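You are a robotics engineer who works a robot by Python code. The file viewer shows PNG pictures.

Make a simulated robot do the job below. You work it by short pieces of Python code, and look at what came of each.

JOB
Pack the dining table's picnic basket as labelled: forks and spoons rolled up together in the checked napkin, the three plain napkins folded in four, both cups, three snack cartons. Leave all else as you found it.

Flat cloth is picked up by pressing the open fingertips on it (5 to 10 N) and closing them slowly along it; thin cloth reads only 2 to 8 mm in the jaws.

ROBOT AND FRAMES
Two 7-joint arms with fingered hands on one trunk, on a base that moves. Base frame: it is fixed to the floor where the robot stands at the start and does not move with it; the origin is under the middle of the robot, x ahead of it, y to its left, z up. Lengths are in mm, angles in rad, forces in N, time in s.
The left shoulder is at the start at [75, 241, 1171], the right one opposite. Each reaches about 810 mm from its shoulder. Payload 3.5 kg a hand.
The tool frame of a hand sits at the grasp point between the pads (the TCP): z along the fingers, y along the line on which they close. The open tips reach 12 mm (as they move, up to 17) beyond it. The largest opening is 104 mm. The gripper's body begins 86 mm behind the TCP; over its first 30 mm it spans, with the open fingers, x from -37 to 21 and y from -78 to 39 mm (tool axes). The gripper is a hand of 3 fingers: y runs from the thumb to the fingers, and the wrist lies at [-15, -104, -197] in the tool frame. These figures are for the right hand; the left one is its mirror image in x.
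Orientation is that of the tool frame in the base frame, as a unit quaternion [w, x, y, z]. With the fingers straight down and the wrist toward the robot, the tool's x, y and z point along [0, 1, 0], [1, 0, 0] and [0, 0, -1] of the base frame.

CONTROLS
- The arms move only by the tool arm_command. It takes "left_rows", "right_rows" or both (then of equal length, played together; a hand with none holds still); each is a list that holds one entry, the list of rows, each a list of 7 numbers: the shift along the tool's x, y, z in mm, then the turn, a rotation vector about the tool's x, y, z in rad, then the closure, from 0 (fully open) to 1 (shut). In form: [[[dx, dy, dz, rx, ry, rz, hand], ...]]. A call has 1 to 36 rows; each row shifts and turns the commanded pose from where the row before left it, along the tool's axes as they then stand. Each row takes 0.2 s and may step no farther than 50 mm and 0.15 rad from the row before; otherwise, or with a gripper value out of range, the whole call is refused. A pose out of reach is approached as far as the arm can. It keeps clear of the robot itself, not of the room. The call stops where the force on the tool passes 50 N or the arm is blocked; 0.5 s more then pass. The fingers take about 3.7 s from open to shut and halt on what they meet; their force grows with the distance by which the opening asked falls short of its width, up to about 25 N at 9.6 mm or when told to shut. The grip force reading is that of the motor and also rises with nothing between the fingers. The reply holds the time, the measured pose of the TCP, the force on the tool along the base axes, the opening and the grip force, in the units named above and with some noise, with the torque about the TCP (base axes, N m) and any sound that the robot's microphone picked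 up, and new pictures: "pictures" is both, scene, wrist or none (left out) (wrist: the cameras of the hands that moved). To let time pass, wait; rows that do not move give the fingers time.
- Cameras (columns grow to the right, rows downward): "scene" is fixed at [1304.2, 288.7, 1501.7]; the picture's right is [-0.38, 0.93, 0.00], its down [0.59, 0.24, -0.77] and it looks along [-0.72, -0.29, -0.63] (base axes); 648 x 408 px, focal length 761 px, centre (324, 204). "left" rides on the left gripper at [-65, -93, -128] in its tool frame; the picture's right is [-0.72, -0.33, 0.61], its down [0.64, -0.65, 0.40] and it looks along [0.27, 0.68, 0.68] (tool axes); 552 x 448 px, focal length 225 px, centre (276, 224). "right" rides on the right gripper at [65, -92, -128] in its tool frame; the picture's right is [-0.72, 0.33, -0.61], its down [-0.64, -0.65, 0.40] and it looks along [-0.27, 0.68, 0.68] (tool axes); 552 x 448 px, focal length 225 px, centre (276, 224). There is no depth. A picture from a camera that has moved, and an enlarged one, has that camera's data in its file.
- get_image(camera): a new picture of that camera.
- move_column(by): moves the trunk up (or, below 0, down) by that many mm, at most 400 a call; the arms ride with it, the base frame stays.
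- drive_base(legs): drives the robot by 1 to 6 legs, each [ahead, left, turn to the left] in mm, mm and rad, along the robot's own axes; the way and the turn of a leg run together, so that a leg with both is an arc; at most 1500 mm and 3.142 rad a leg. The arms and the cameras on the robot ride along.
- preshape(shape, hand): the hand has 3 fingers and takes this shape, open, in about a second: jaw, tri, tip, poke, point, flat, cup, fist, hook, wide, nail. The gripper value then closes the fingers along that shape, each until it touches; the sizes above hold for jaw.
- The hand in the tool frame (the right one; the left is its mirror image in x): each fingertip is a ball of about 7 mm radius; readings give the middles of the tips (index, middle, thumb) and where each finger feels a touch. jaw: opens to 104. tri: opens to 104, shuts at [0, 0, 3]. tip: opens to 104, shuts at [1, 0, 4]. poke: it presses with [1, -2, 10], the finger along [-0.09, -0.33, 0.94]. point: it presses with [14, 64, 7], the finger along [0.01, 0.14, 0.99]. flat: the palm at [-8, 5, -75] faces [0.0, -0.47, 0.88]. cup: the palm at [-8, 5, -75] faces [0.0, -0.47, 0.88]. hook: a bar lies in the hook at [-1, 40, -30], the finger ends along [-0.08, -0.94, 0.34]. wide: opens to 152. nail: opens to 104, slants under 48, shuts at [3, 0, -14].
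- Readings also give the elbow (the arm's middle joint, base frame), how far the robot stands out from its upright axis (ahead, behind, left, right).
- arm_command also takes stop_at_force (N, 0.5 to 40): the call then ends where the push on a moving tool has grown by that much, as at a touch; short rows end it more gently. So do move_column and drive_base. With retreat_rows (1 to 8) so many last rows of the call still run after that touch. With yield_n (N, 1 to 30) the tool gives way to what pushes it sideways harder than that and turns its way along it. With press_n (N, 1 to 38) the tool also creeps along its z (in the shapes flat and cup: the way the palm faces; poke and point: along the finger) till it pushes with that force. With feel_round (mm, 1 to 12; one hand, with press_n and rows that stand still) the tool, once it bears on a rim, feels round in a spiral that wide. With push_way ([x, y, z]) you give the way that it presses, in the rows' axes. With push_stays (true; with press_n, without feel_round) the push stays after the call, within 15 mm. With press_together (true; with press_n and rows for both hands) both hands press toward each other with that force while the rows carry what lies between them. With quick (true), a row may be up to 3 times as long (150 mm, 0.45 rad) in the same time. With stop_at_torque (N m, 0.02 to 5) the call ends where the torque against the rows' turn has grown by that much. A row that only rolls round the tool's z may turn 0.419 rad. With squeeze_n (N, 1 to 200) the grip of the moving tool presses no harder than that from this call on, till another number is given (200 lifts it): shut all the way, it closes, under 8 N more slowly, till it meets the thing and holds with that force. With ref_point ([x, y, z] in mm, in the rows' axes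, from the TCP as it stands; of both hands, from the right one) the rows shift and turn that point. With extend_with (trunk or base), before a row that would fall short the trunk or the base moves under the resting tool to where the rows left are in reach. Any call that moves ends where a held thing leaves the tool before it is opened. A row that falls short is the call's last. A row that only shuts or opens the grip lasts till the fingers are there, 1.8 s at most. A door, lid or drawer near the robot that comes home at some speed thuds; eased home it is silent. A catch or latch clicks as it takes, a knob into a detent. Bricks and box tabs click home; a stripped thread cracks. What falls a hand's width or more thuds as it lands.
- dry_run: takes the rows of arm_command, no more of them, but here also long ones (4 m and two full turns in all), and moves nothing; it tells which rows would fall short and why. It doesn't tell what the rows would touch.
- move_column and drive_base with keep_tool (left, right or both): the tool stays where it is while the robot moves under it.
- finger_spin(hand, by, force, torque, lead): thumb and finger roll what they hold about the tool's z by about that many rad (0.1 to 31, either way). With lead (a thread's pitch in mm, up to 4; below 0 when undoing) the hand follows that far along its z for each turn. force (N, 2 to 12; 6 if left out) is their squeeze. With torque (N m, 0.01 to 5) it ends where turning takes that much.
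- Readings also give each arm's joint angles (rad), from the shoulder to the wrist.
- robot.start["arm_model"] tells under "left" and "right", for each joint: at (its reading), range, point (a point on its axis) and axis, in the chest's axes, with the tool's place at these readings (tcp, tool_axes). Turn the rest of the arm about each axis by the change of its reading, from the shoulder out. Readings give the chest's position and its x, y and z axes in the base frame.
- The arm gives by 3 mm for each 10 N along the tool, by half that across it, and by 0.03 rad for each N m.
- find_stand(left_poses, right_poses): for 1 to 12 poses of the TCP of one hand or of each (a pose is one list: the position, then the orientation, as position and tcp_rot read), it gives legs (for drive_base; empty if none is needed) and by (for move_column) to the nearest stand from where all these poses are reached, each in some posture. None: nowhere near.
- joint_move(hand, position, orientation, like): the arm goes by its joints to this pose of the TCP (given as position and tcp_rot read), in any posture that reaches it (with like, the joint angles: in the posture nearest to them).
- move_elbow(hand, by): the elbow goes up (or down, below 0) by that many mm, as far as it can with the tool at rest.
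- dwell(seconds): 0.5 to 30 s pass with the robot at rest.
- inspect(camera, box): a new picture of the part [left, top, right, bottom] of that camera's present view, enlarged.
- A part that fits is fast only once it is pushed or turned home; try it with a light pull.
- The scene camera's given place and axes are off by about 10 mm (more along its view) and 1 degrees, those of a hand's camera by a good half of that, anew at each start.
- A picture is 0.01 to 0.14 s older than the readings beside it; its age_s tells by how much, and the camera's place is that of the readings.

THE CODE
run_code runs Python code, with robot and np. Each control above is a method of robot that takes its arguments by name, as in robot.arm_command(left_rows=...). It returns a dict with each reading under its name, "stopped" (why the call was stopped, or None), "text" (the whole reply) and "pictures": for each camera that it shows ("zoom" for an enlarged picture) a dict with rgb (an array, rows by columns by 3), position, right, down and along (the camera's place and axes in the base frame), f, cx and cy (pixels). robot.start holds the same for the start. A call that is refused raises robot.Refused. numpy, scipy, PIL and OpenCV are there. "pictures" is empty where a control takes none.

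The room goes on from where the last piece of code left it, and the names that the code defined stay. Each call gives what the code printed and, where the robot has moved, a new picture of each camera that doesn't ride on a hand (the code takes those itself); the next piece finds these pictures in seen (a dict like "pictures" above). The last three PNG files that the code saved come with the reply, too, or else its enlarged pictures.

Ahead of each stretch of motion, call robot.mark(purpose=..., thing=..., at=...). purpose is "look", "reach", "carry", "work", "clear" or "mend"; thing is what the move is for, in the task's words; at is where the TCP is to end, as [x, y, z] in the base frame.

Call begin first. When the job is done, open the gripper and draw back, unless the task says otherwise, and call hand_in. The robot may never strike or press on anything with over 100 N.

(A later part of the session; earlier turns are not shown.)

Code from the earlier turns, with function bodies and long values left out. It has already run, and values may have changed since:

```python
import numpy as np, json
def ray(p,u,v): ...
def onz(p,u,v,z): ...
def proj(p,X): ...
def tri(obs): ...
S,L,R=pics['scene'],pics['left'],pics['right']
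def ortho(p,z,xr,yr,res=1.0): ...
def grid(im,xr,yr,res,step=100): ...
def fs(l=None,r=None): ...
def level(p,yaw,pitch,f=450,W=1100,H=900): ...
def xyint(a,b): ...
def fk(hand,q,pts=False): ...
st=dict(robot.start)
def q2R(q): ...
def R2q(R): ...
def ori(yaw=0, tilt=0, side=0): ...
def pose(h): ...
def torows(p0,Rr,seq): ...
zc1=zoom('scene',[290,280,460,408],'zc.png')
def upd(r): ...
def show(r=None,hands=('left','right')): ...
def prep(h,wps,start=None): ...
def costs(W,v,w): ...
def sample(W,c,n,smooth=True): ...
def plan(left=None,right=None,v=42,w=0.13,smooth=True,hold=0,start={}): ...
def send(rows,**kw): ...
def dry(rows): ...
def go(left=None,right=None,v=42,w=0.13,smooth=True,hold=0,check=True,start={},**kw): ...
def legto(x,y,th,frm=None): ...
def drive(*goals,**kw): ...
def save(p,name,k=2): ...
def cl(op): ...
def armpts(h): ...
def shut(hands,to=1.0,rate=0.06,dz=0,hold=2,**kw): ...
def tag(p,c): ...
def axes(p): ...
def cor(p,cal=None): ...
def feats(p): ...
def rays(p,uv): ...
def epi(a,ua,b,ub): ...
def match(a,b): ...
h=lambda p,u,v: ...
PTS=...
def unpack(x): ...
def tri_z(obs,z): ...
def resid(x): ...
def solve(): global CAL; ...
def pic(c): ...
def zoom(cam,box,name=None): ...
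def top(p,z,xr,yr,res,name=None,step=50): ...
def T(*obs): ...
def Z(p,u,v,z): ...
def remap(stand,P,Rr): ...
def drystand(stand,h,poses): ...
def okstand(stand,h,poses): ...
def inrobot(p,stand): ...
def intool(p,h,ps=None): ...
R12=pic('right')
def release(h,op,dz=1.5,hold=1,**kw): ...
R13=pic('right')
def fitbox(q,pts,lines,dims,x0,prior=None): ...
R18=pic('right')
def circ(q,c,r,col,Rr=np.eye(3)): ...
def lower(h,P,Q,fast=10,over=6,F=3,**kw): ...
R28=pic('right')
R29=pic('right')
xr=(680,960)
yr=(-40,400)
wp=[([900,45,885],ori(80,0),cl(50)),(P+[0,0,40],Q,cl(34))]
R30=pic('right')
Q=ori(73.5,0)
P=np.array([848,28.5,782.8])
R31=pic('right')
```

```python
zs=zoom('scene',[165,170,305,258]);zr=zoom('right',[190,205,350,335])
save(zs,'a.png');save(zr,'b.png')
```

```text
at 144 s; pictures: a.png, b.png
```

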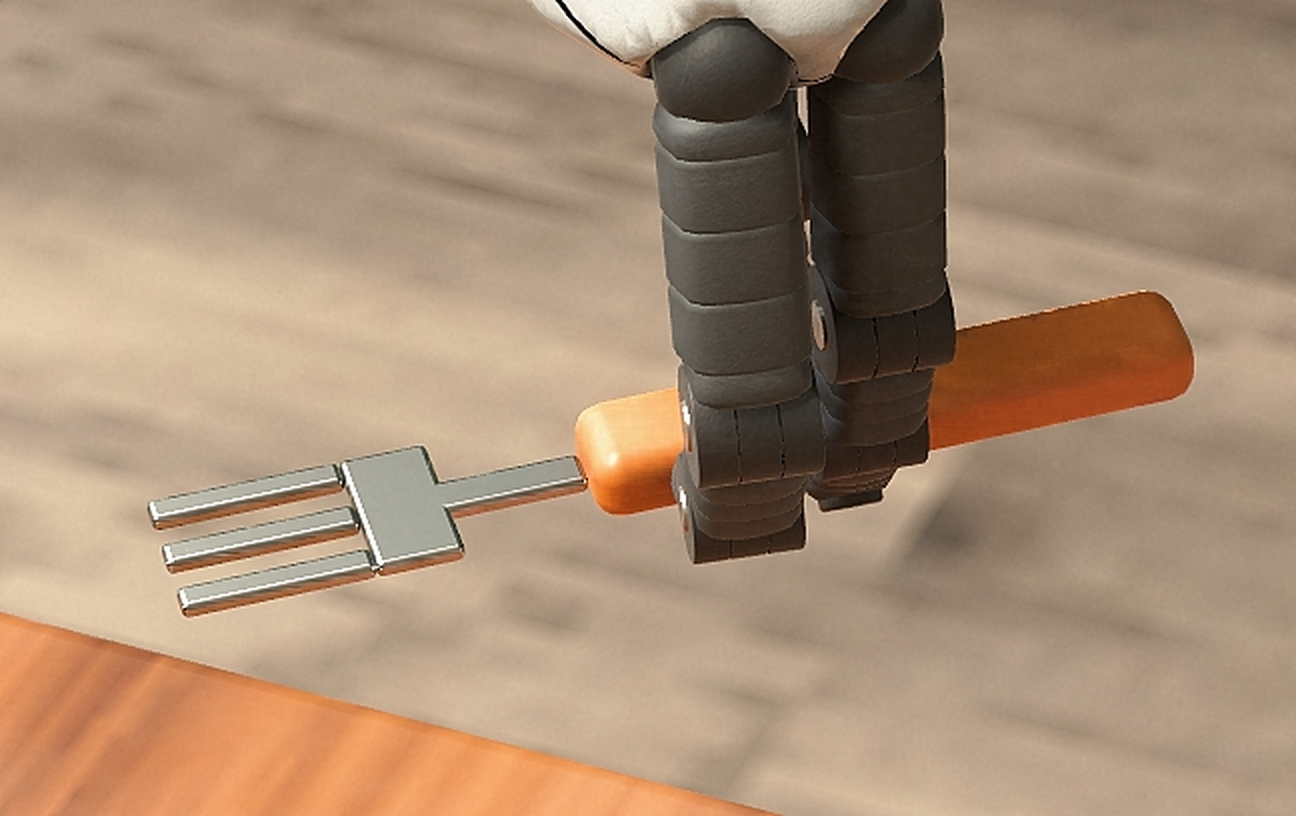

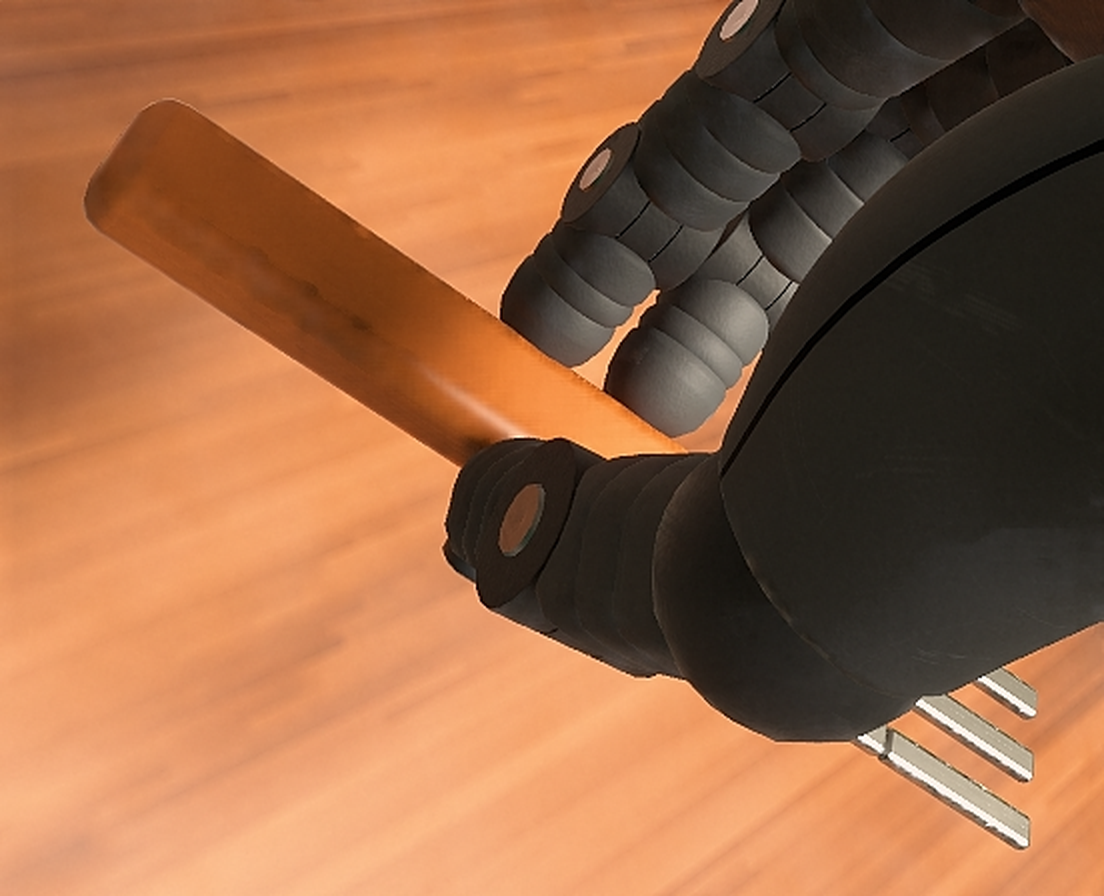

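```python
P0,Q0=pose('right')
PTS['t1']=([h(zs,153,503),h(zr,1029,832)],None);PTS['t3']=([h(zs,183,590),h(zr,1037,703)],None)
solve()
for k in('t1','t3'):
    X,e=tri([(cor(p),u,v) for p,u,v in PTS[k][0]]);print(k,(Q0.T@(X-P0)).round(1),e)
q=intool(zr,'right')
print([onz(q,u/2,v/2,2.5).round(1) for u,v in((190,105),(680,448))],[onz(q,u/2,v/2,10.5).round(1) for u,v in((1033,765),(915,698))])
save(top(R31,781,(600,920),(40,400),0.4,step=20),'a.png',1)
```

```text
left [ 1.1 -2.7  3.5] [ 0.58 -0.42  0.17] sd [0.6 0.8 0.8] [0.05 0.04 0.04]
right [ 2.6  1.9 -5.1] [-0.01 -0.22  0.39] sd [0.9 0.8 0.7] [0.05 0.05 0.04]
scene [ 0.3  0.1 11.2] [ 0.18 -0.02  0.17] sd [6.9 6.9 6.3] [0.41 0.41 0.54]
median 0.17593586666304528 0.17594555212120977
t1 [-87.9  -0.8   5.2] [0.1, 0.1]
t3 [-86.8  17.    5.9] [0.0, 0.0]
[array([52.2,  3.1,  2.5]), array([-18. ,   9.2,   2.5])] [array([-92.7,  11.8,  10.5]), array([-69.4,   8.1,  10.5])]
at 144 s; pictures: a.png
```

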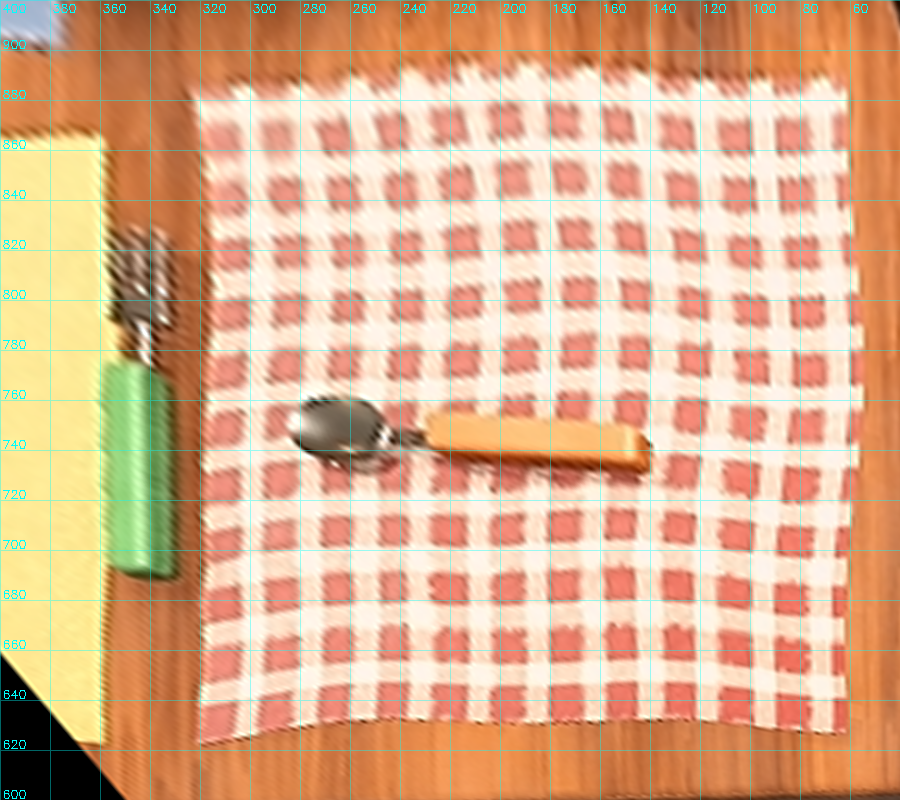

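```python
Q=ori(-6,0)
go(right=[([705,170,850],ori(0,0)),([711,197,800],Q)])
R32=pic('right')
r=go(right=[([711,197,779],Q)],v=3,smooth=False,stop_at_force=3)
R33=pic('right');save(R33,'a.png')
```

```text
STOPPED: stopped in row 8 (right hand): the held thing left the tool; the commanded pose is now the measured one
 * right joints allow a turn about the tool's z of : [0.524, -4.014]
 * heard : thud
 * stopped in row 8 (right hand) : the held thing left the tool; the commanded pose is now the measured one
R p [701.0, 152.8, 848.8] z [-0. -0. -1.] y [ 1.    0.04 -0.  ] F [0.4, -0.3, -0.6] op 1.0 gf 0.0 elb [526.0, -131.0, 988.0] q [0.99, 0.4, -1.22, 2.0, 0.33, -1.66, 1.24]
base [233.6, 202.8, -0.006] chest [287.0, 202.6, 1176.6] [ 0.988 -0.004 -0.152] t 146.3
STOPPED: stopped in row 28 (right hand): the force on the tool changed by as much as was asked; the commanded pose now lies on the row's line, as far along as the tool got
 * right joints allow a turn about the tool's z of : [0.873, -2.793]
 * stopped in row 28 (right hand) : the force on the tool changed by as much as was asked; the commanded pose now lies on the row's line, as far along as the tool got
R p [710.8, 196.2, 782.1] z [ 0. -0. -1.] y [ 1.  -0.1  0. ] F [0.4, -0.3, 0.0] op 0.0 gf 11.7 elb [517.0, -73.0, 959.0] q [0.91, 0.21, -1.29, 1.71, 0.14, -1.6, 1.36]
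base [233.6, 202.9, -0.006] chest [286.8, 203.0, 1176.6] [ 0.988 -0.004 -0.152] t 152.6
at 153 s; pictures: scene, a.png
```

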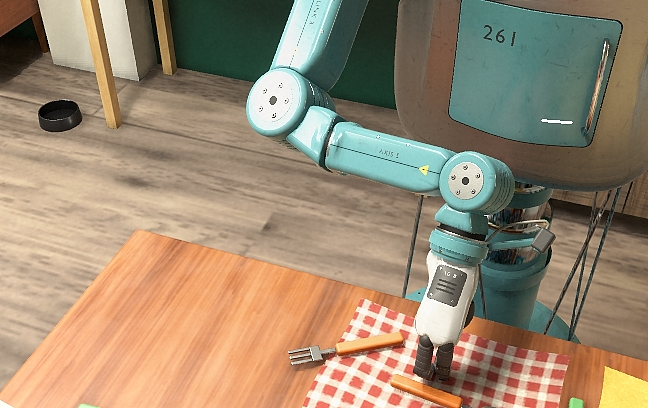

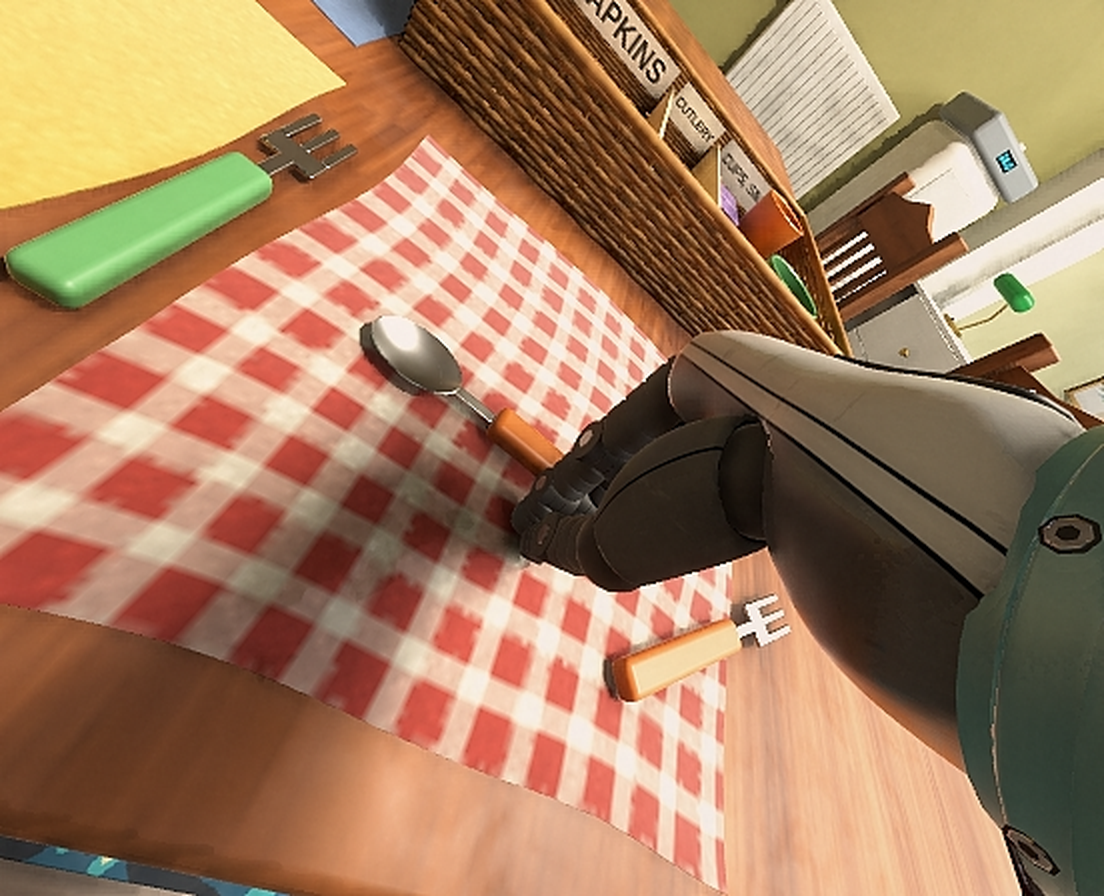

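```python
S33=zoom('scene',[270,310,480,408]);zr=zoom('right',[280,280,410,370])
xr=(640,800);yr=(-20,200)
save(np.vstack([top(S33,780,xr,yr,0.3,step=20),top(zr,780,xr,yr,0.3,step=20)]),'a.png',1);save(zr,'b.png');save(S33,'c.png')
class Halt(Exception): pass
_go=go
def go(*a,ok=False,**kw):
    r=_go(*a,**kw)
    if r['stopped'] and not ok and 'as was asked' not in r['stopped']: raise Halt(r['stopped'])
    return r
```

```text
at 153 s; pictures: a.png, b.png, c.png
```

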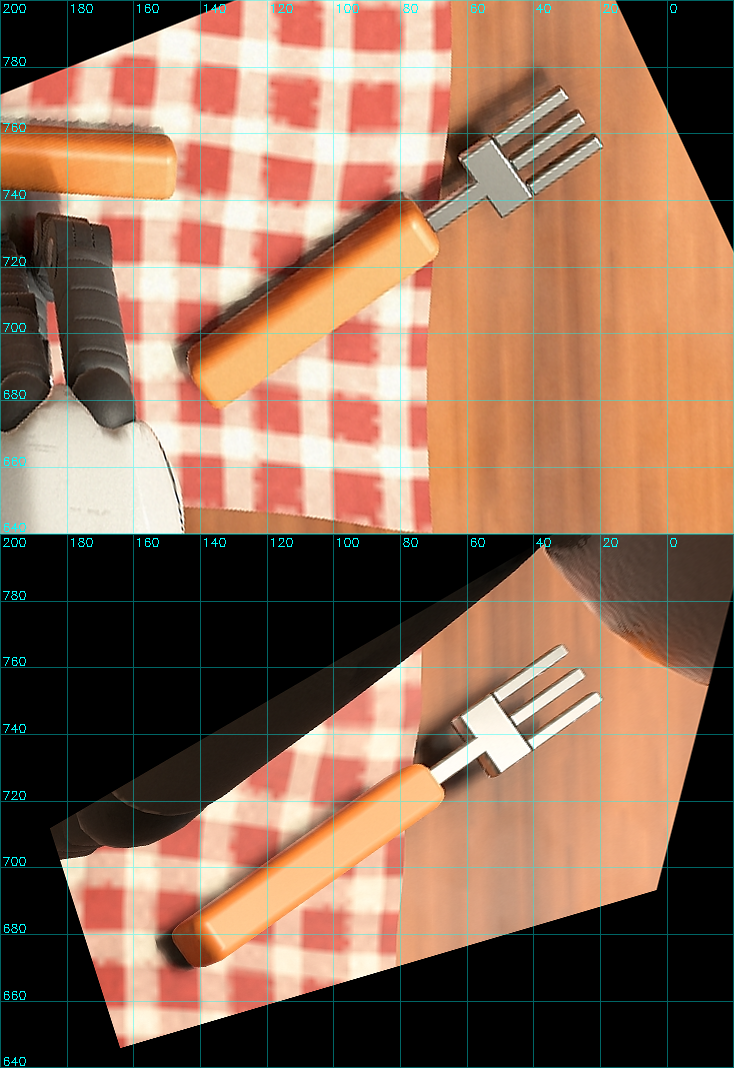

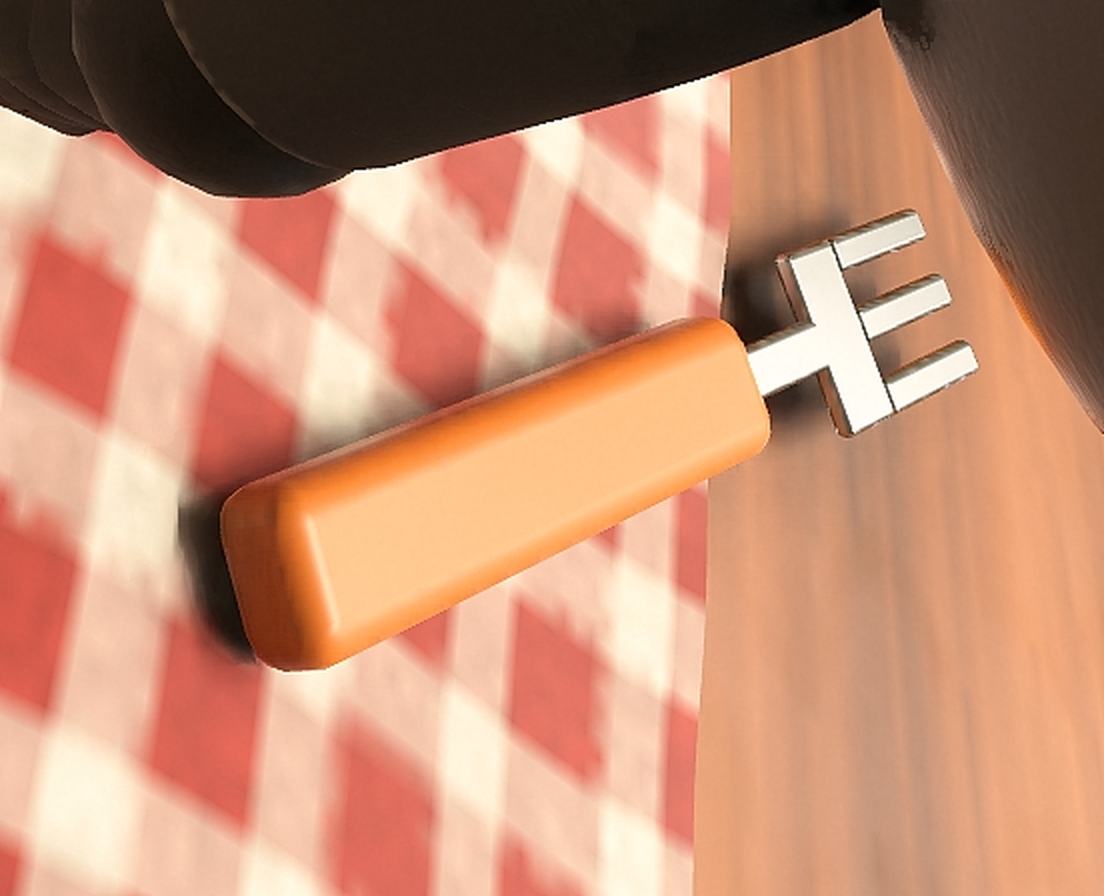

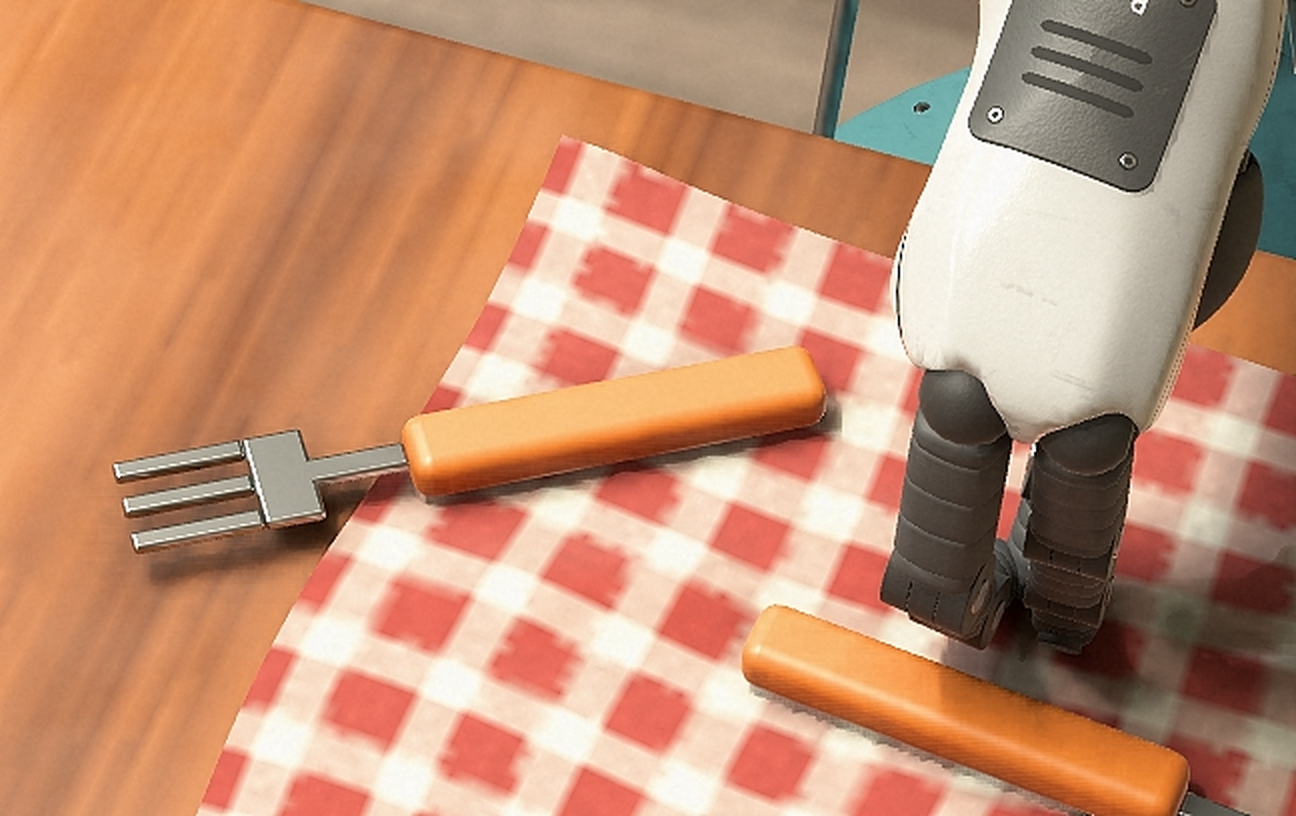

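```python
FIX=[(S,331/2,592/2,[743,-156.5,798.5]),(S,415/2,529/2,[673,-133.5,798.5]),(S,367/2,497/2,[657.5,-180.5,798.5]),(S,279/2,556/2,[727.5,-203.5,798.5]),
(zc1,139,32,[662,20,798.5]),(zc1,91,167,[736,27,798.5]),(zc1,28,12,[667,-29,798.5]),(zc1,277,56,[629.5,69.5,770.5]),(S,1143/2,711/2,[626,336,770.5])]
PTS['t4']=([h(S33,114,465),h(zr,972,345)],None);PTS['t5']=([h(S33,133,537),h(zr,916,211)],None);PTS['t6']=([h(S33,301,430),h(zr,851,436)],None)
_resid=resid
def resid(x):
    cal=unpack(x);o=[_resid(x)]
    for p,u,v,X in FIX: o.append((proj(cor(p,cal),X)-[u,v])/p['f']/0.001)
    return np.concatenate(o)
solve()
print([(proj(cor(p),X)-[u,v]).round(1) for p,u,v,X in FIX])
for k in('t1','t3','t4','t5','t6'): print(k,tri([(cor(p),u,v) for p,u,v in PTS[k][0]]))
print('handle top centres',T(h(S33,803,370),h(zr,310,560)),T(h(S33,420,440),h(zr,745,375)))
```

```text
left [ 1.2 -2.7  3.3] [ 0.58 -0.43  0.17] sd [0.6 0.7 0.6] [0.05 0.03 0.04]
right [ 2.7  2.1 -5.3] [ 0.   -0.22  0.4 ] sd [0.7 0.7 0.6] [0.05 0.05 0.04]
scene [-0.3 -1.6 12.8] [0.18 0.05 0.36] sd [6.2 6.  2. ] [0.36 0.35 0.13]
median 0.1775277689115899 0.1779158080602179
[array([-0.4, -0.3]), array([0.3, 0.3]), array([-0.9,  0.1]), array([0.4, 0. ]), array([ 4.3, -0.6]), array([-4.6,  0.2]), array([-1.6, -4.3]), array([8.3, 2.6]), array([-0.2, -0.3])]
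t1 (array([ 700.2, -144.9,  887. ]), [0.2, 0.2])
t3 (array([ 713.3, -133. ,  886.2]), [0.1, 0.1])
t4 (array([753.5,  18.4, 779.3]), [0.3, 0.3])
t5 (array([768.2,  28.9, 778.9]), [0.4, 0.4])
t6 (array([729.6,  47.7, 777.7]), [0.7, 0.7])
handle top centres (array([680.3, 136. , 779.1]), [0.1, 0.1]) (array([725.9,  71.7, 780.2]), [0.1, 0.1])
at 153 s; pictures: none, as the robot has not moved
```

```python
robot.mark(purpose='mend',thing='orange fork',at=[707,98,781])
Q=ori(34.5,-2);P=np.array([707,98,781.])
go(right=[([708,185,815],ori(0,0),cl(8)),(P+[0,0,34],Q,cl(24)),(P+[0,0,20],Q,cl(24))],v=30)
R34=pic('right');q=intool(R34,'right')
save(grid(ortho(q,st['right_position'][2]-780.5,(-60,80),(-40,40),0.15),(-60,80),(-40,40),0.15,10),'a.png',1)
print(st['right_fingertips'])
```

```text
* right joints allow a turn about the tool's z of : [2.443, -3.316]
R p [706.4, 97.8, 800.9] z [-0.03 -0.02 -1.  ] y [ 0.82  0.57 -0.03] F [0.5, 0.7, 0.5] op 22.4 gf 0.0 elb [496.0, -213.0, 1016.0] q [1.0, 0.7, -1.27, 1.93, 0.66, -1.06, 0.63]
base [233.6, 202.9, -0.006] chest [287.0, 203.0, 1176.5] [ 0.988 -0.004 -0.152] t 155.0
[[6.7, 19.7, 3.5], [-10.1, 19.2, 4.0], [-0.8, -18.9, 3.0]]
at 155 s; pictures: scene, a.png
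```

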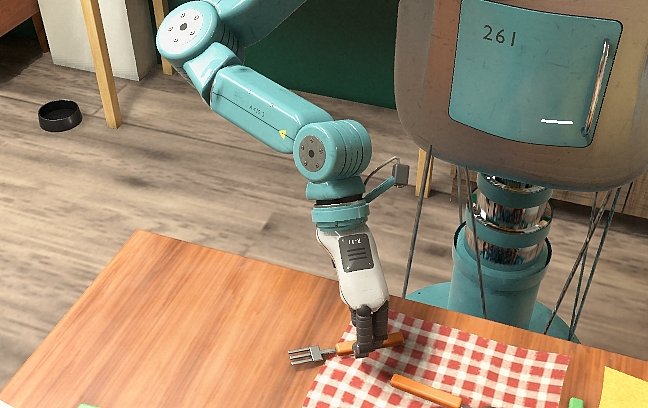

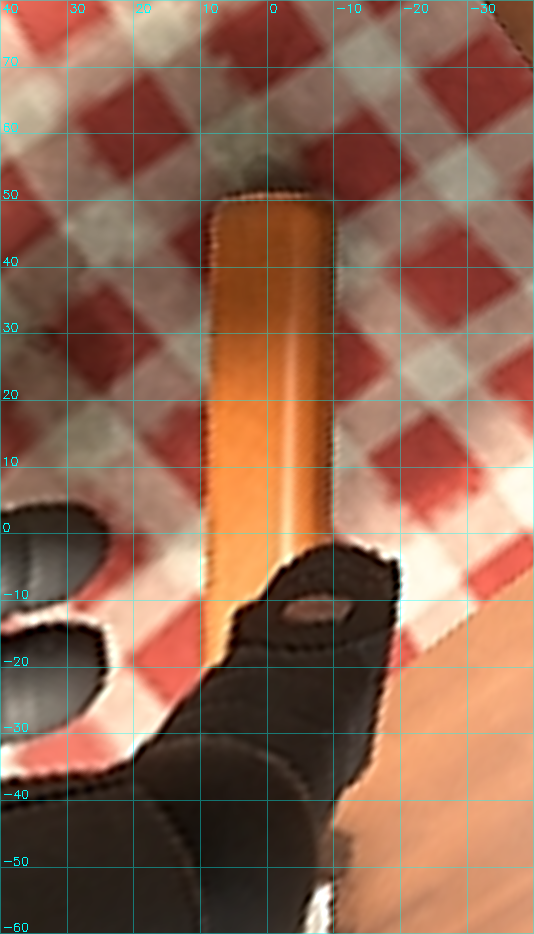

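```python
P=np.array(st['right_position'])+Q[:,1]*1.5;P[2]=777
r=go(right=[(P+[0,0,10],Q)],v=10)
r=go(right=[(P,Q)],v=3,smooth=False,stop_at_force=3)
rows=[[0,0,0,0,0,0,cl(23)]]*3+[[0,0,0,0,0,0,1.0]]*3
r=send({'right':rows},press_n=4,squeeze_n=7);show(r,['right']);print(st['right_fingertips'])
zr=zoom('right',[190,205,350,335]);save(zr,'a.png')
```

```text
* right joints allow a turn about the tool's z of : [1.396, -3.142]
R p [707.9, 99.0, 787.1] z [-0.03 -0.02 -1.  ] y [ 0.82  0.57 -0.03] F [-0.1, -0.6, 0.4] op 22.4 gf 0.1 elb [494.0, -209.0, 1010.0] q [0.98, 0.69, -1.28, 1.9, 0.64, -1.03, 0.62]
base [233.6, 202.9, -0.006] chest [287.0, 202.9, 1176.5] [ 0.988 -0.004 -0.152] t 155.9
STOPPED: stopped in row 4 (right hand): the force on the tool changed by as much as was asked; the commanded pose now lies on the row's line, as far along as the tool got
 * right joints allow a turn about the tool's z of : [1.396, -3.142]
 * stopped in row 4 (right hand) : the force on the tool changed by as much as was asked; the commanded pose now lies on the row's line, as far along as the tool got
R p [708.2, 98.9, 782.7] z [-0.03 -0.02 -1.  ] y [ 0.82  0.57 -0.03] F [-0.3, 0.3, 0.9] op 22.4 gf 0.1 elb [493.0, -209.0, 1008.0] q [0.97, 0.69, -1.28, 1.89, 0.63, -1.02, 0.62]
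base [233.6, 202.9, -0.006] chest [286.9, 203.0, 1176.5] [ 0.988 -0.004 -0.152] t 157.2
 * left_mean force : [0.72, -0.75, -0.31]
 * right_mean force : [0.59, 0.3, 3.65]
 * right_touch : [[5.9, 7.3, 4.8], [-10.8, 7.0, 4.3], [0.2, -9.6, 2.5]]
 * right joints allow a turn about the tool's z of : [1.396, -3.142]
R p [708.2, 98.9, 783.3] z [-0.03 -0.03 -1.  ] y [ 0.82  0.56 -0.04] F [0.9, 0.6, 4.5] op 8.5 gf 7.0 elb [495.0, -207.0, 1008.0] q [0.97, 0.68, -1.28, 1.89, 0.63, -1.03, 0.62]
base [233.6, 202.9, -0.006] chest [286.8, 203.0, 1176.5] [ 0.988 -0.004 -0.152] t 159.2
[[6.1, 10.7, 5.2], [-10.9, 13.9, 4.4], [0.3, -15.4, 2.7]]
at 159 s; pictures: scene, a.png
```

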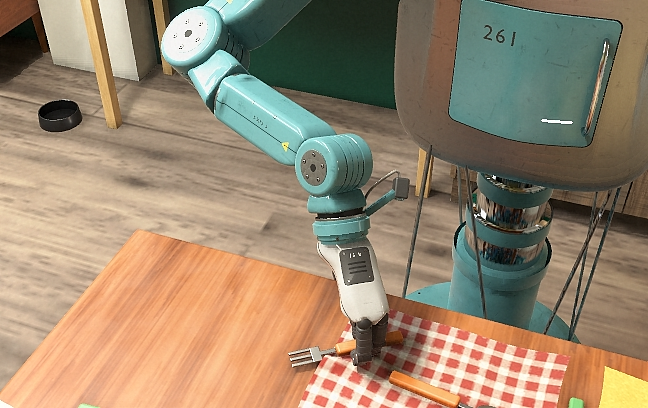

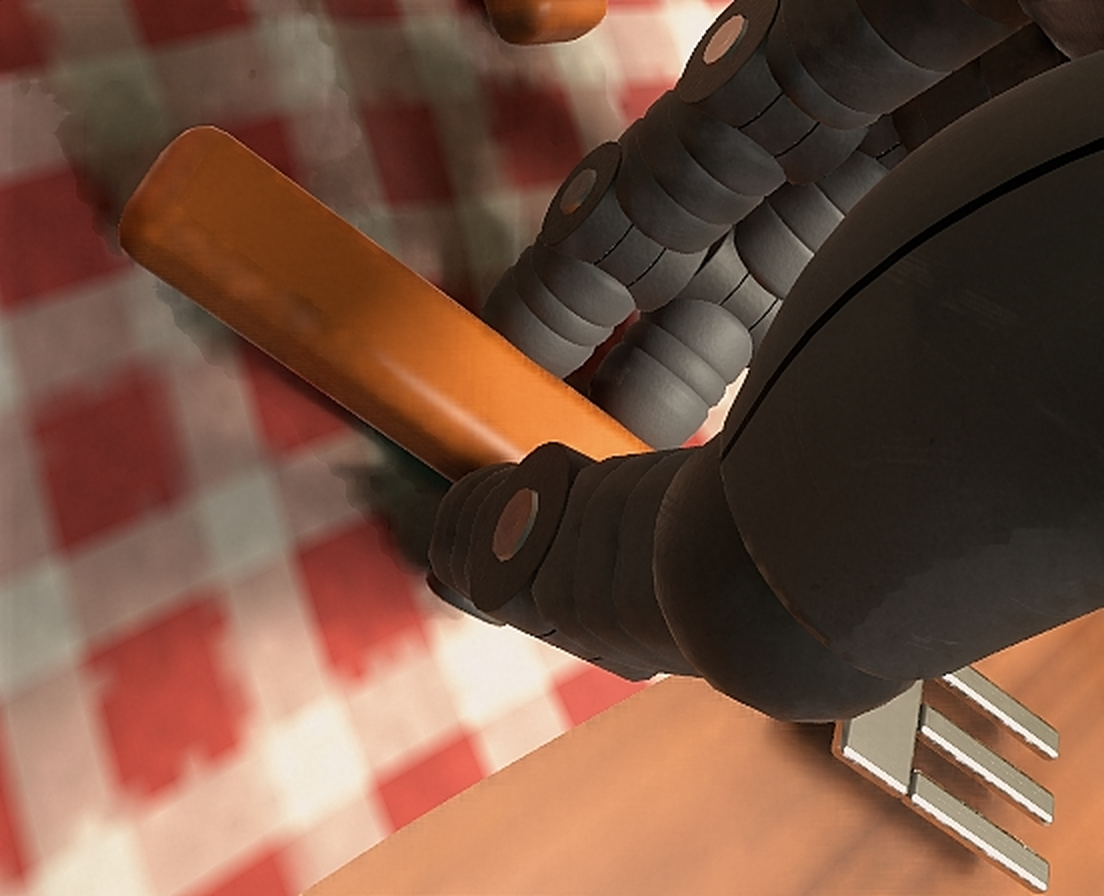

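```python
robot.mark(purpose='carry',thing='orange fork',at=[709,203,783])
P=np.array(st['right_position'])
r=go(right=[(P+[0,0,9],Q)],v=4,smooth=False);print(st['right_fingertips'])
zr=zoom('right',[150,170,380,355]);save(zr,'a.png')
zs=zoom('scene',[270,310,480,408]);save(zs,'b.png')
```

```text
* right_touch : [[6.8, 5.8, 4.6], [-10.9, 6.8, 4.4], [0.3, -10.4, 4.2]]
 * right joints allow a turn about the tool's z of : [1.396, -3.142]
R p [707.4, 98.3, 790.0] z [-0.03 -0.02 -1.  ] y [ 0.82  0.57 -0.04] F [0.1, 0.1, -0.5] op 8.2 gf 6.8 elb [494.0, -210.0, 1011.0] q [0.98, 0.69, -1.27, 1.9, 0.65, -1.04, 0.62]
base [233.6, 202.9, -0.006] chest [287.1, 202.9, 1176.5] [ 0.988 -0.004 -0.152] t 160.0
[[6.1, 10.7, 5.2], [-10.9, 13.9, 4.4], [-1.3, -15.1, 2.3]]
at 160 s; pictures: scene, a.png, b.png
```

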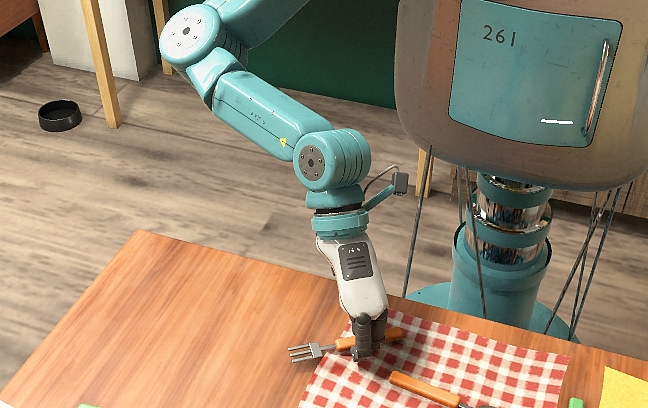

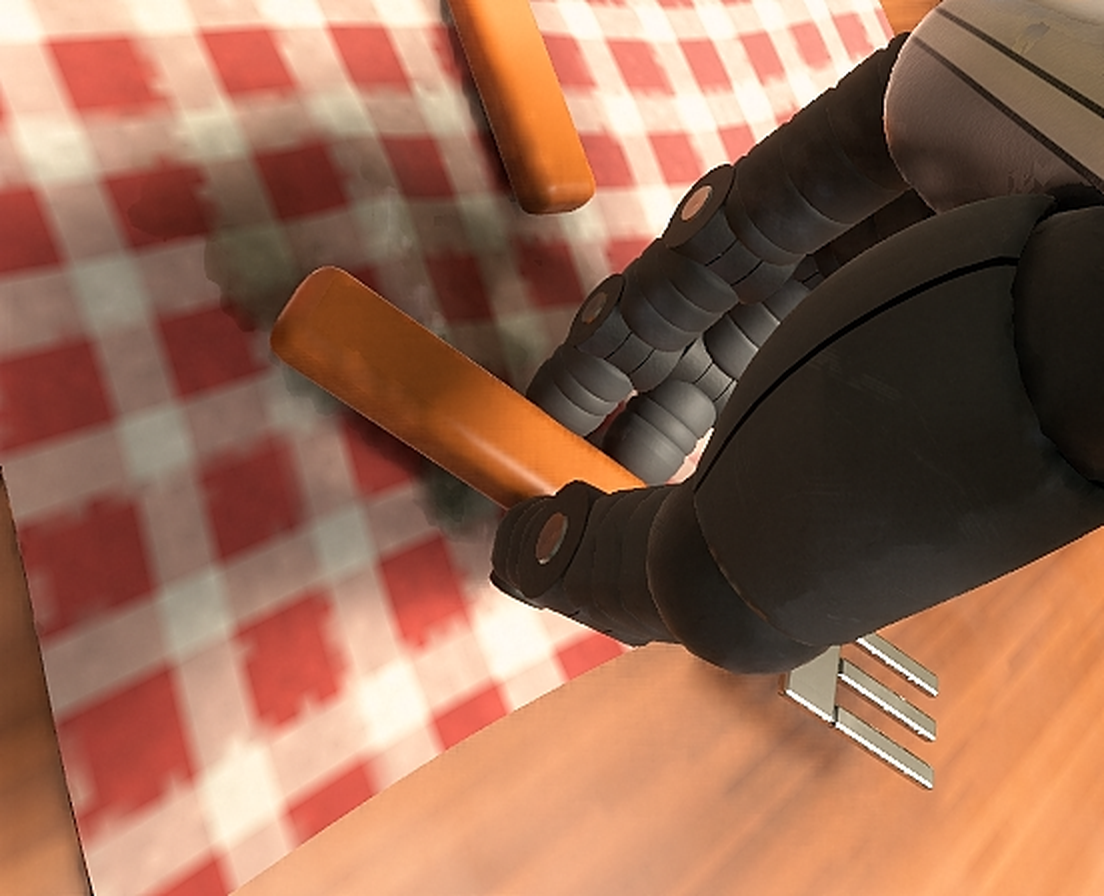

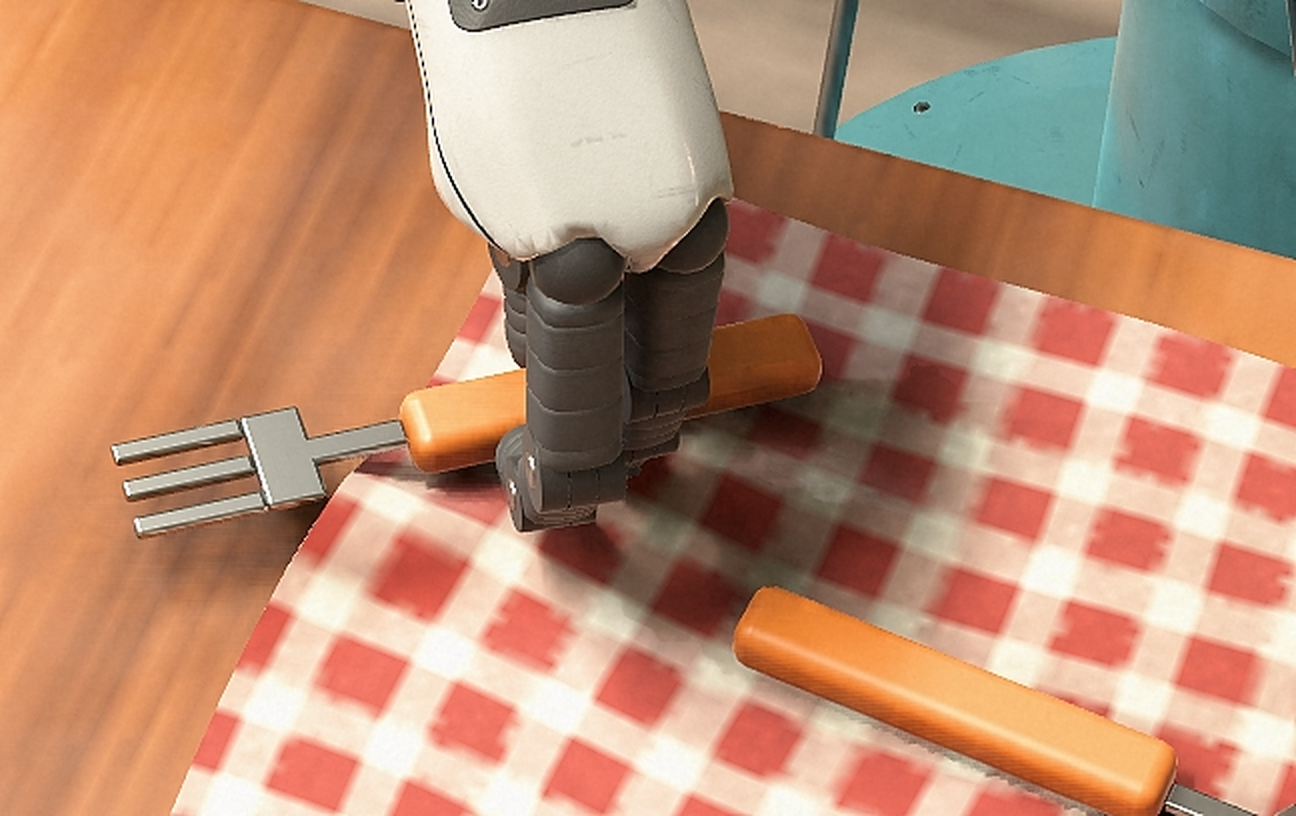

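```python
S35=pic('scene')
r=go(right=[([707,104,797],ori(30,-2)),([707,120,798],ori(24,-2))],v=12);print(st['right_fingertips'])
zs2=zoom('scene',[270,310,480,408]);save(zs2,'b.png')
R35=pic('right');L35=pic('left')
xr=(600,920);yr=(40,400)
save(np.hstack([top(R35,780.5,xr,yr,0.5,step=20),top(L35,780.5,xr,yr,0.5,step=20)]),'a.png',1)
```

```text
* right_touch : [[5.9, 5.9, 5.2], [-11.2, 7.6, 3.9], [-1.2, -10.1, 4.0]]
 * right joints allow a turn about the tool's z of : [2.269, -3.316]
R p [707.0, 119.9, 797.9] z [-0.03 -0.02 -1.  ] y [ 0.91  0.41 -0.03] F [0.3, -1.1, 0.1] op 8.2 gf 7.2 elb [502.0, -184.0, 995.0] q [0.95, 0.59, -1.24, 1.93, 0.48, -1.22, 0.84]
base [233.6, 202.9, -0.006] chest [287.0, 202.9, 1176.5] [ 0.988 -0.004 -0.152] t 161.5
[[6.1, 10.7, 5.2], [-10.9, 13.9, 4.4], [-1.3, -15.1, 2.3]]
at 161 s; pictures: scene, b.png, a.png
```

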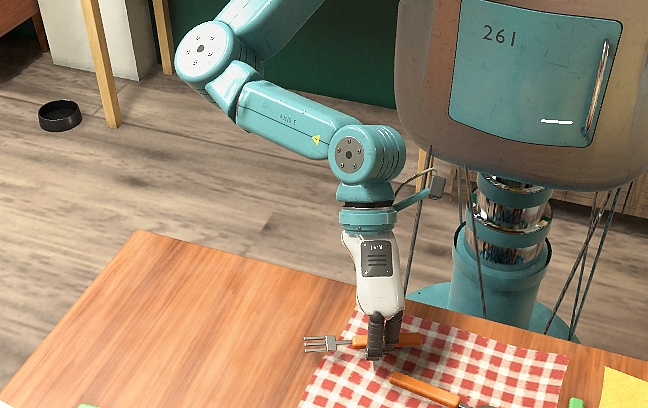

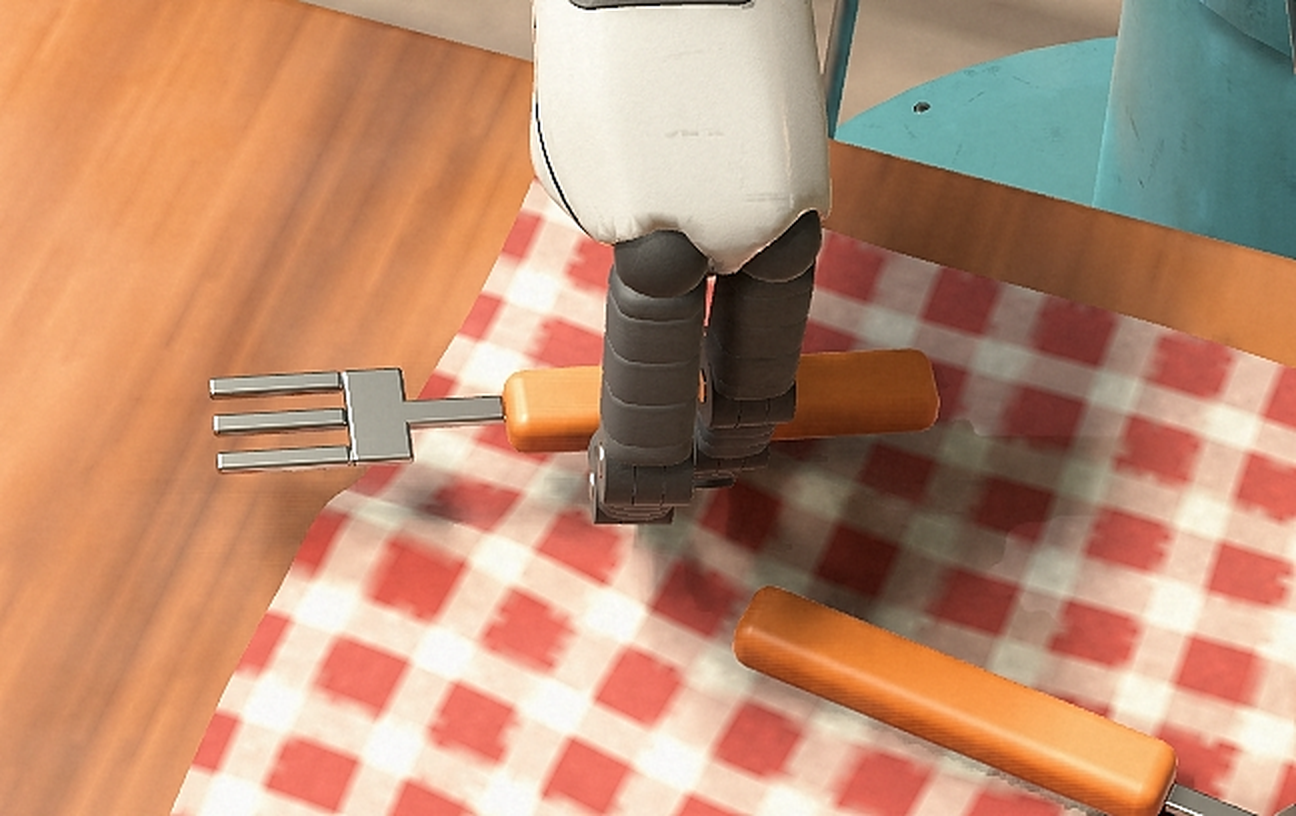

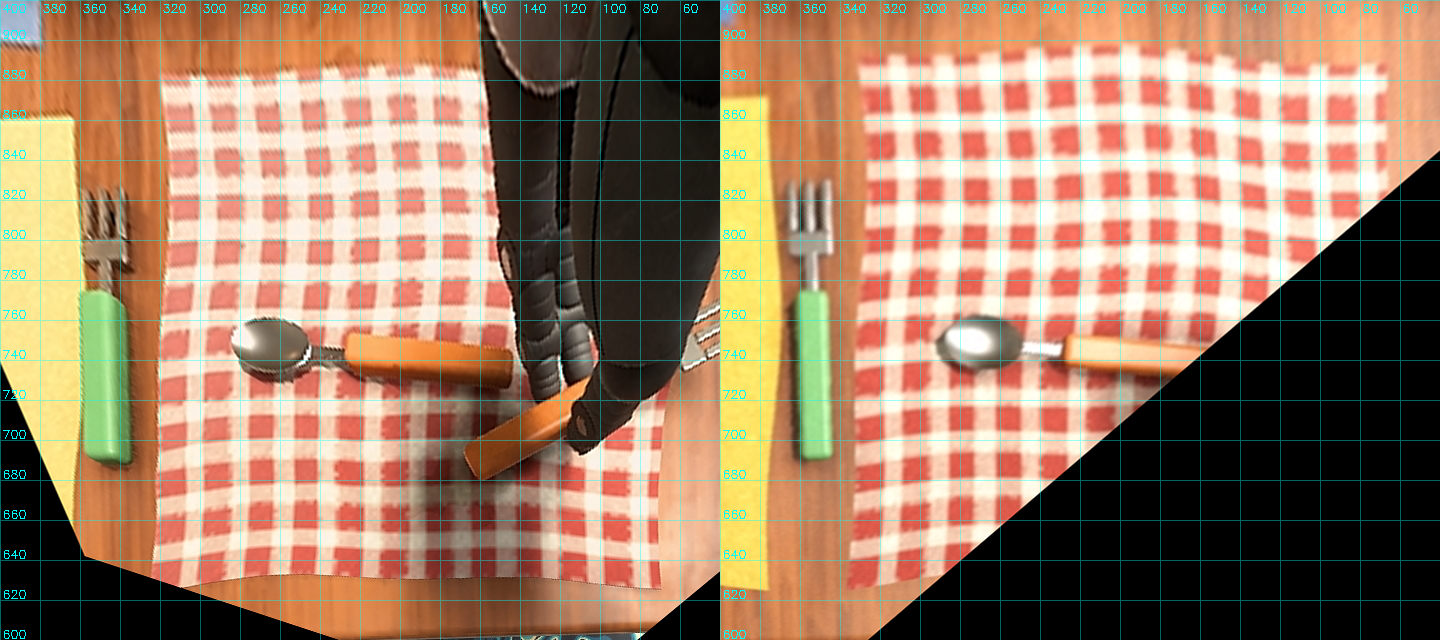

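```python
Q=ori(-6,-1)
go(right=[([708,160,797],ori(3,-2)),([710,203,792],Q)],v=22)
r=go(right=[([710,203,779],Q)],v=3,smooth=False,stop_at_force=3)
robot.mark(purpose='clear',thing='orange fork',at=[712,200,840])
release('right',22,dz=2)
go(right=[([710,203,815],Q),([730,170,860],Q)],v=30)
R36=pic('right');L36=pic('left')
xr=(600,920);yr=(40,400)
save(np.hstack([top(R36,780.5,xr,yr,0.5,step=20),top(L36,780.5,xr,yr,0.5,step=20)]),'a.png',1)
```

```text
* right_touch : [[6.2, 5.5, 5.5], [-11.1, 7.1, 3.5], [-0.2, -10.3, 4.3]]
 * right joints allow a turn about the tool's z of : [0.698, -2.793]
R p [710.7, 203.2, 792.5] z [-0.02  0.01 -1.  ] y [ 0.99 -0.11 -0.02] F [-0.1, -0.6, -0.9] op 8.2 gf 6.5 elb [518.0, -64.0, 959.0] q [0.9, 0.18, -1.25, 1.7, 0.16, -1.64, 1.34]
base [233.6, 202.9, -0.006] chest [287.1, 203.0, 1176.4] [ 0.988 -0.004 -0.152] t 163.3
STOPPED: stopped in row 5 (right hand): the force on the tool changed by as much as was asked; the commanded pose now lies on the row's line, as far along as the tool got
 * right_touch : [[6.4, 6.9, 4.8], [-10.8, 7.1, 4.2], [0.0, -9.1, 4.1]]
 * right joints allow a turn about the tool's z of : [0.873, -2.793]
 * stopped in row 5 (right hand) : the force on the tool changed by as much as was asked; the commanded pose now lies on the row's line, as far along as the tool got
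R p [709.9, 203.2, 784.4] z [-0.02  0.01 -1.  ] y [ 0.99 -0.11 -0.02] F [0.2, 0.7, -0.5] op 7.8 gf 7.1 elb [515.0, -64.0, 956.0] q [0.89, 0.18, -1.25, 1.69, 0.15, -1.61, 1.34]
base [233.6, 202.9, -0.006] chest [287.0, 202.9, 1176.4] [ 0.988 -0.004 -0.152] t 164.8
 * right joints allow a turn about the tool's z of : [0.873, -2.793]
R p [710.1, 203.3, 786.3] z [-0.02  0.01 -1.  ] y [ 0.99 -0.11 -0.02] F [-0.4, -0.3, -0.2] op 14.3 gf 0.0 elb [516.0, -64.0, 956.0] q [0.89, 0.18, -1.25, 1.7, 0.15, -1.62, 1.34]
base [233.6, 202.9, -0.006] chest [287.0, 203.0, 1176.4] [ 0.988 -0.004 -0.152] t 165.7
 * right joints allow a turn about the tool's z of : [2.094, -2.967]
R p [729.8, 170.0, 859.8] z [-0.02 -0.   -1.  ] y [ 1.   -0.1  -0.02] F [0.1, 0.1, -1.0] op 22.4 gf 0.0 elb [535.0, -87.0, 981.0] q [0.98, 0.25, -1.12, 1.84, 0.27, -1.76, 1.23]
base [233.6, 202.9, -0.006] chest [287.1, 202.9, 1176.4] [ 0.988 -0.004 -0.152] t 167.2
at 167 s; pictures: scene, a.png
```

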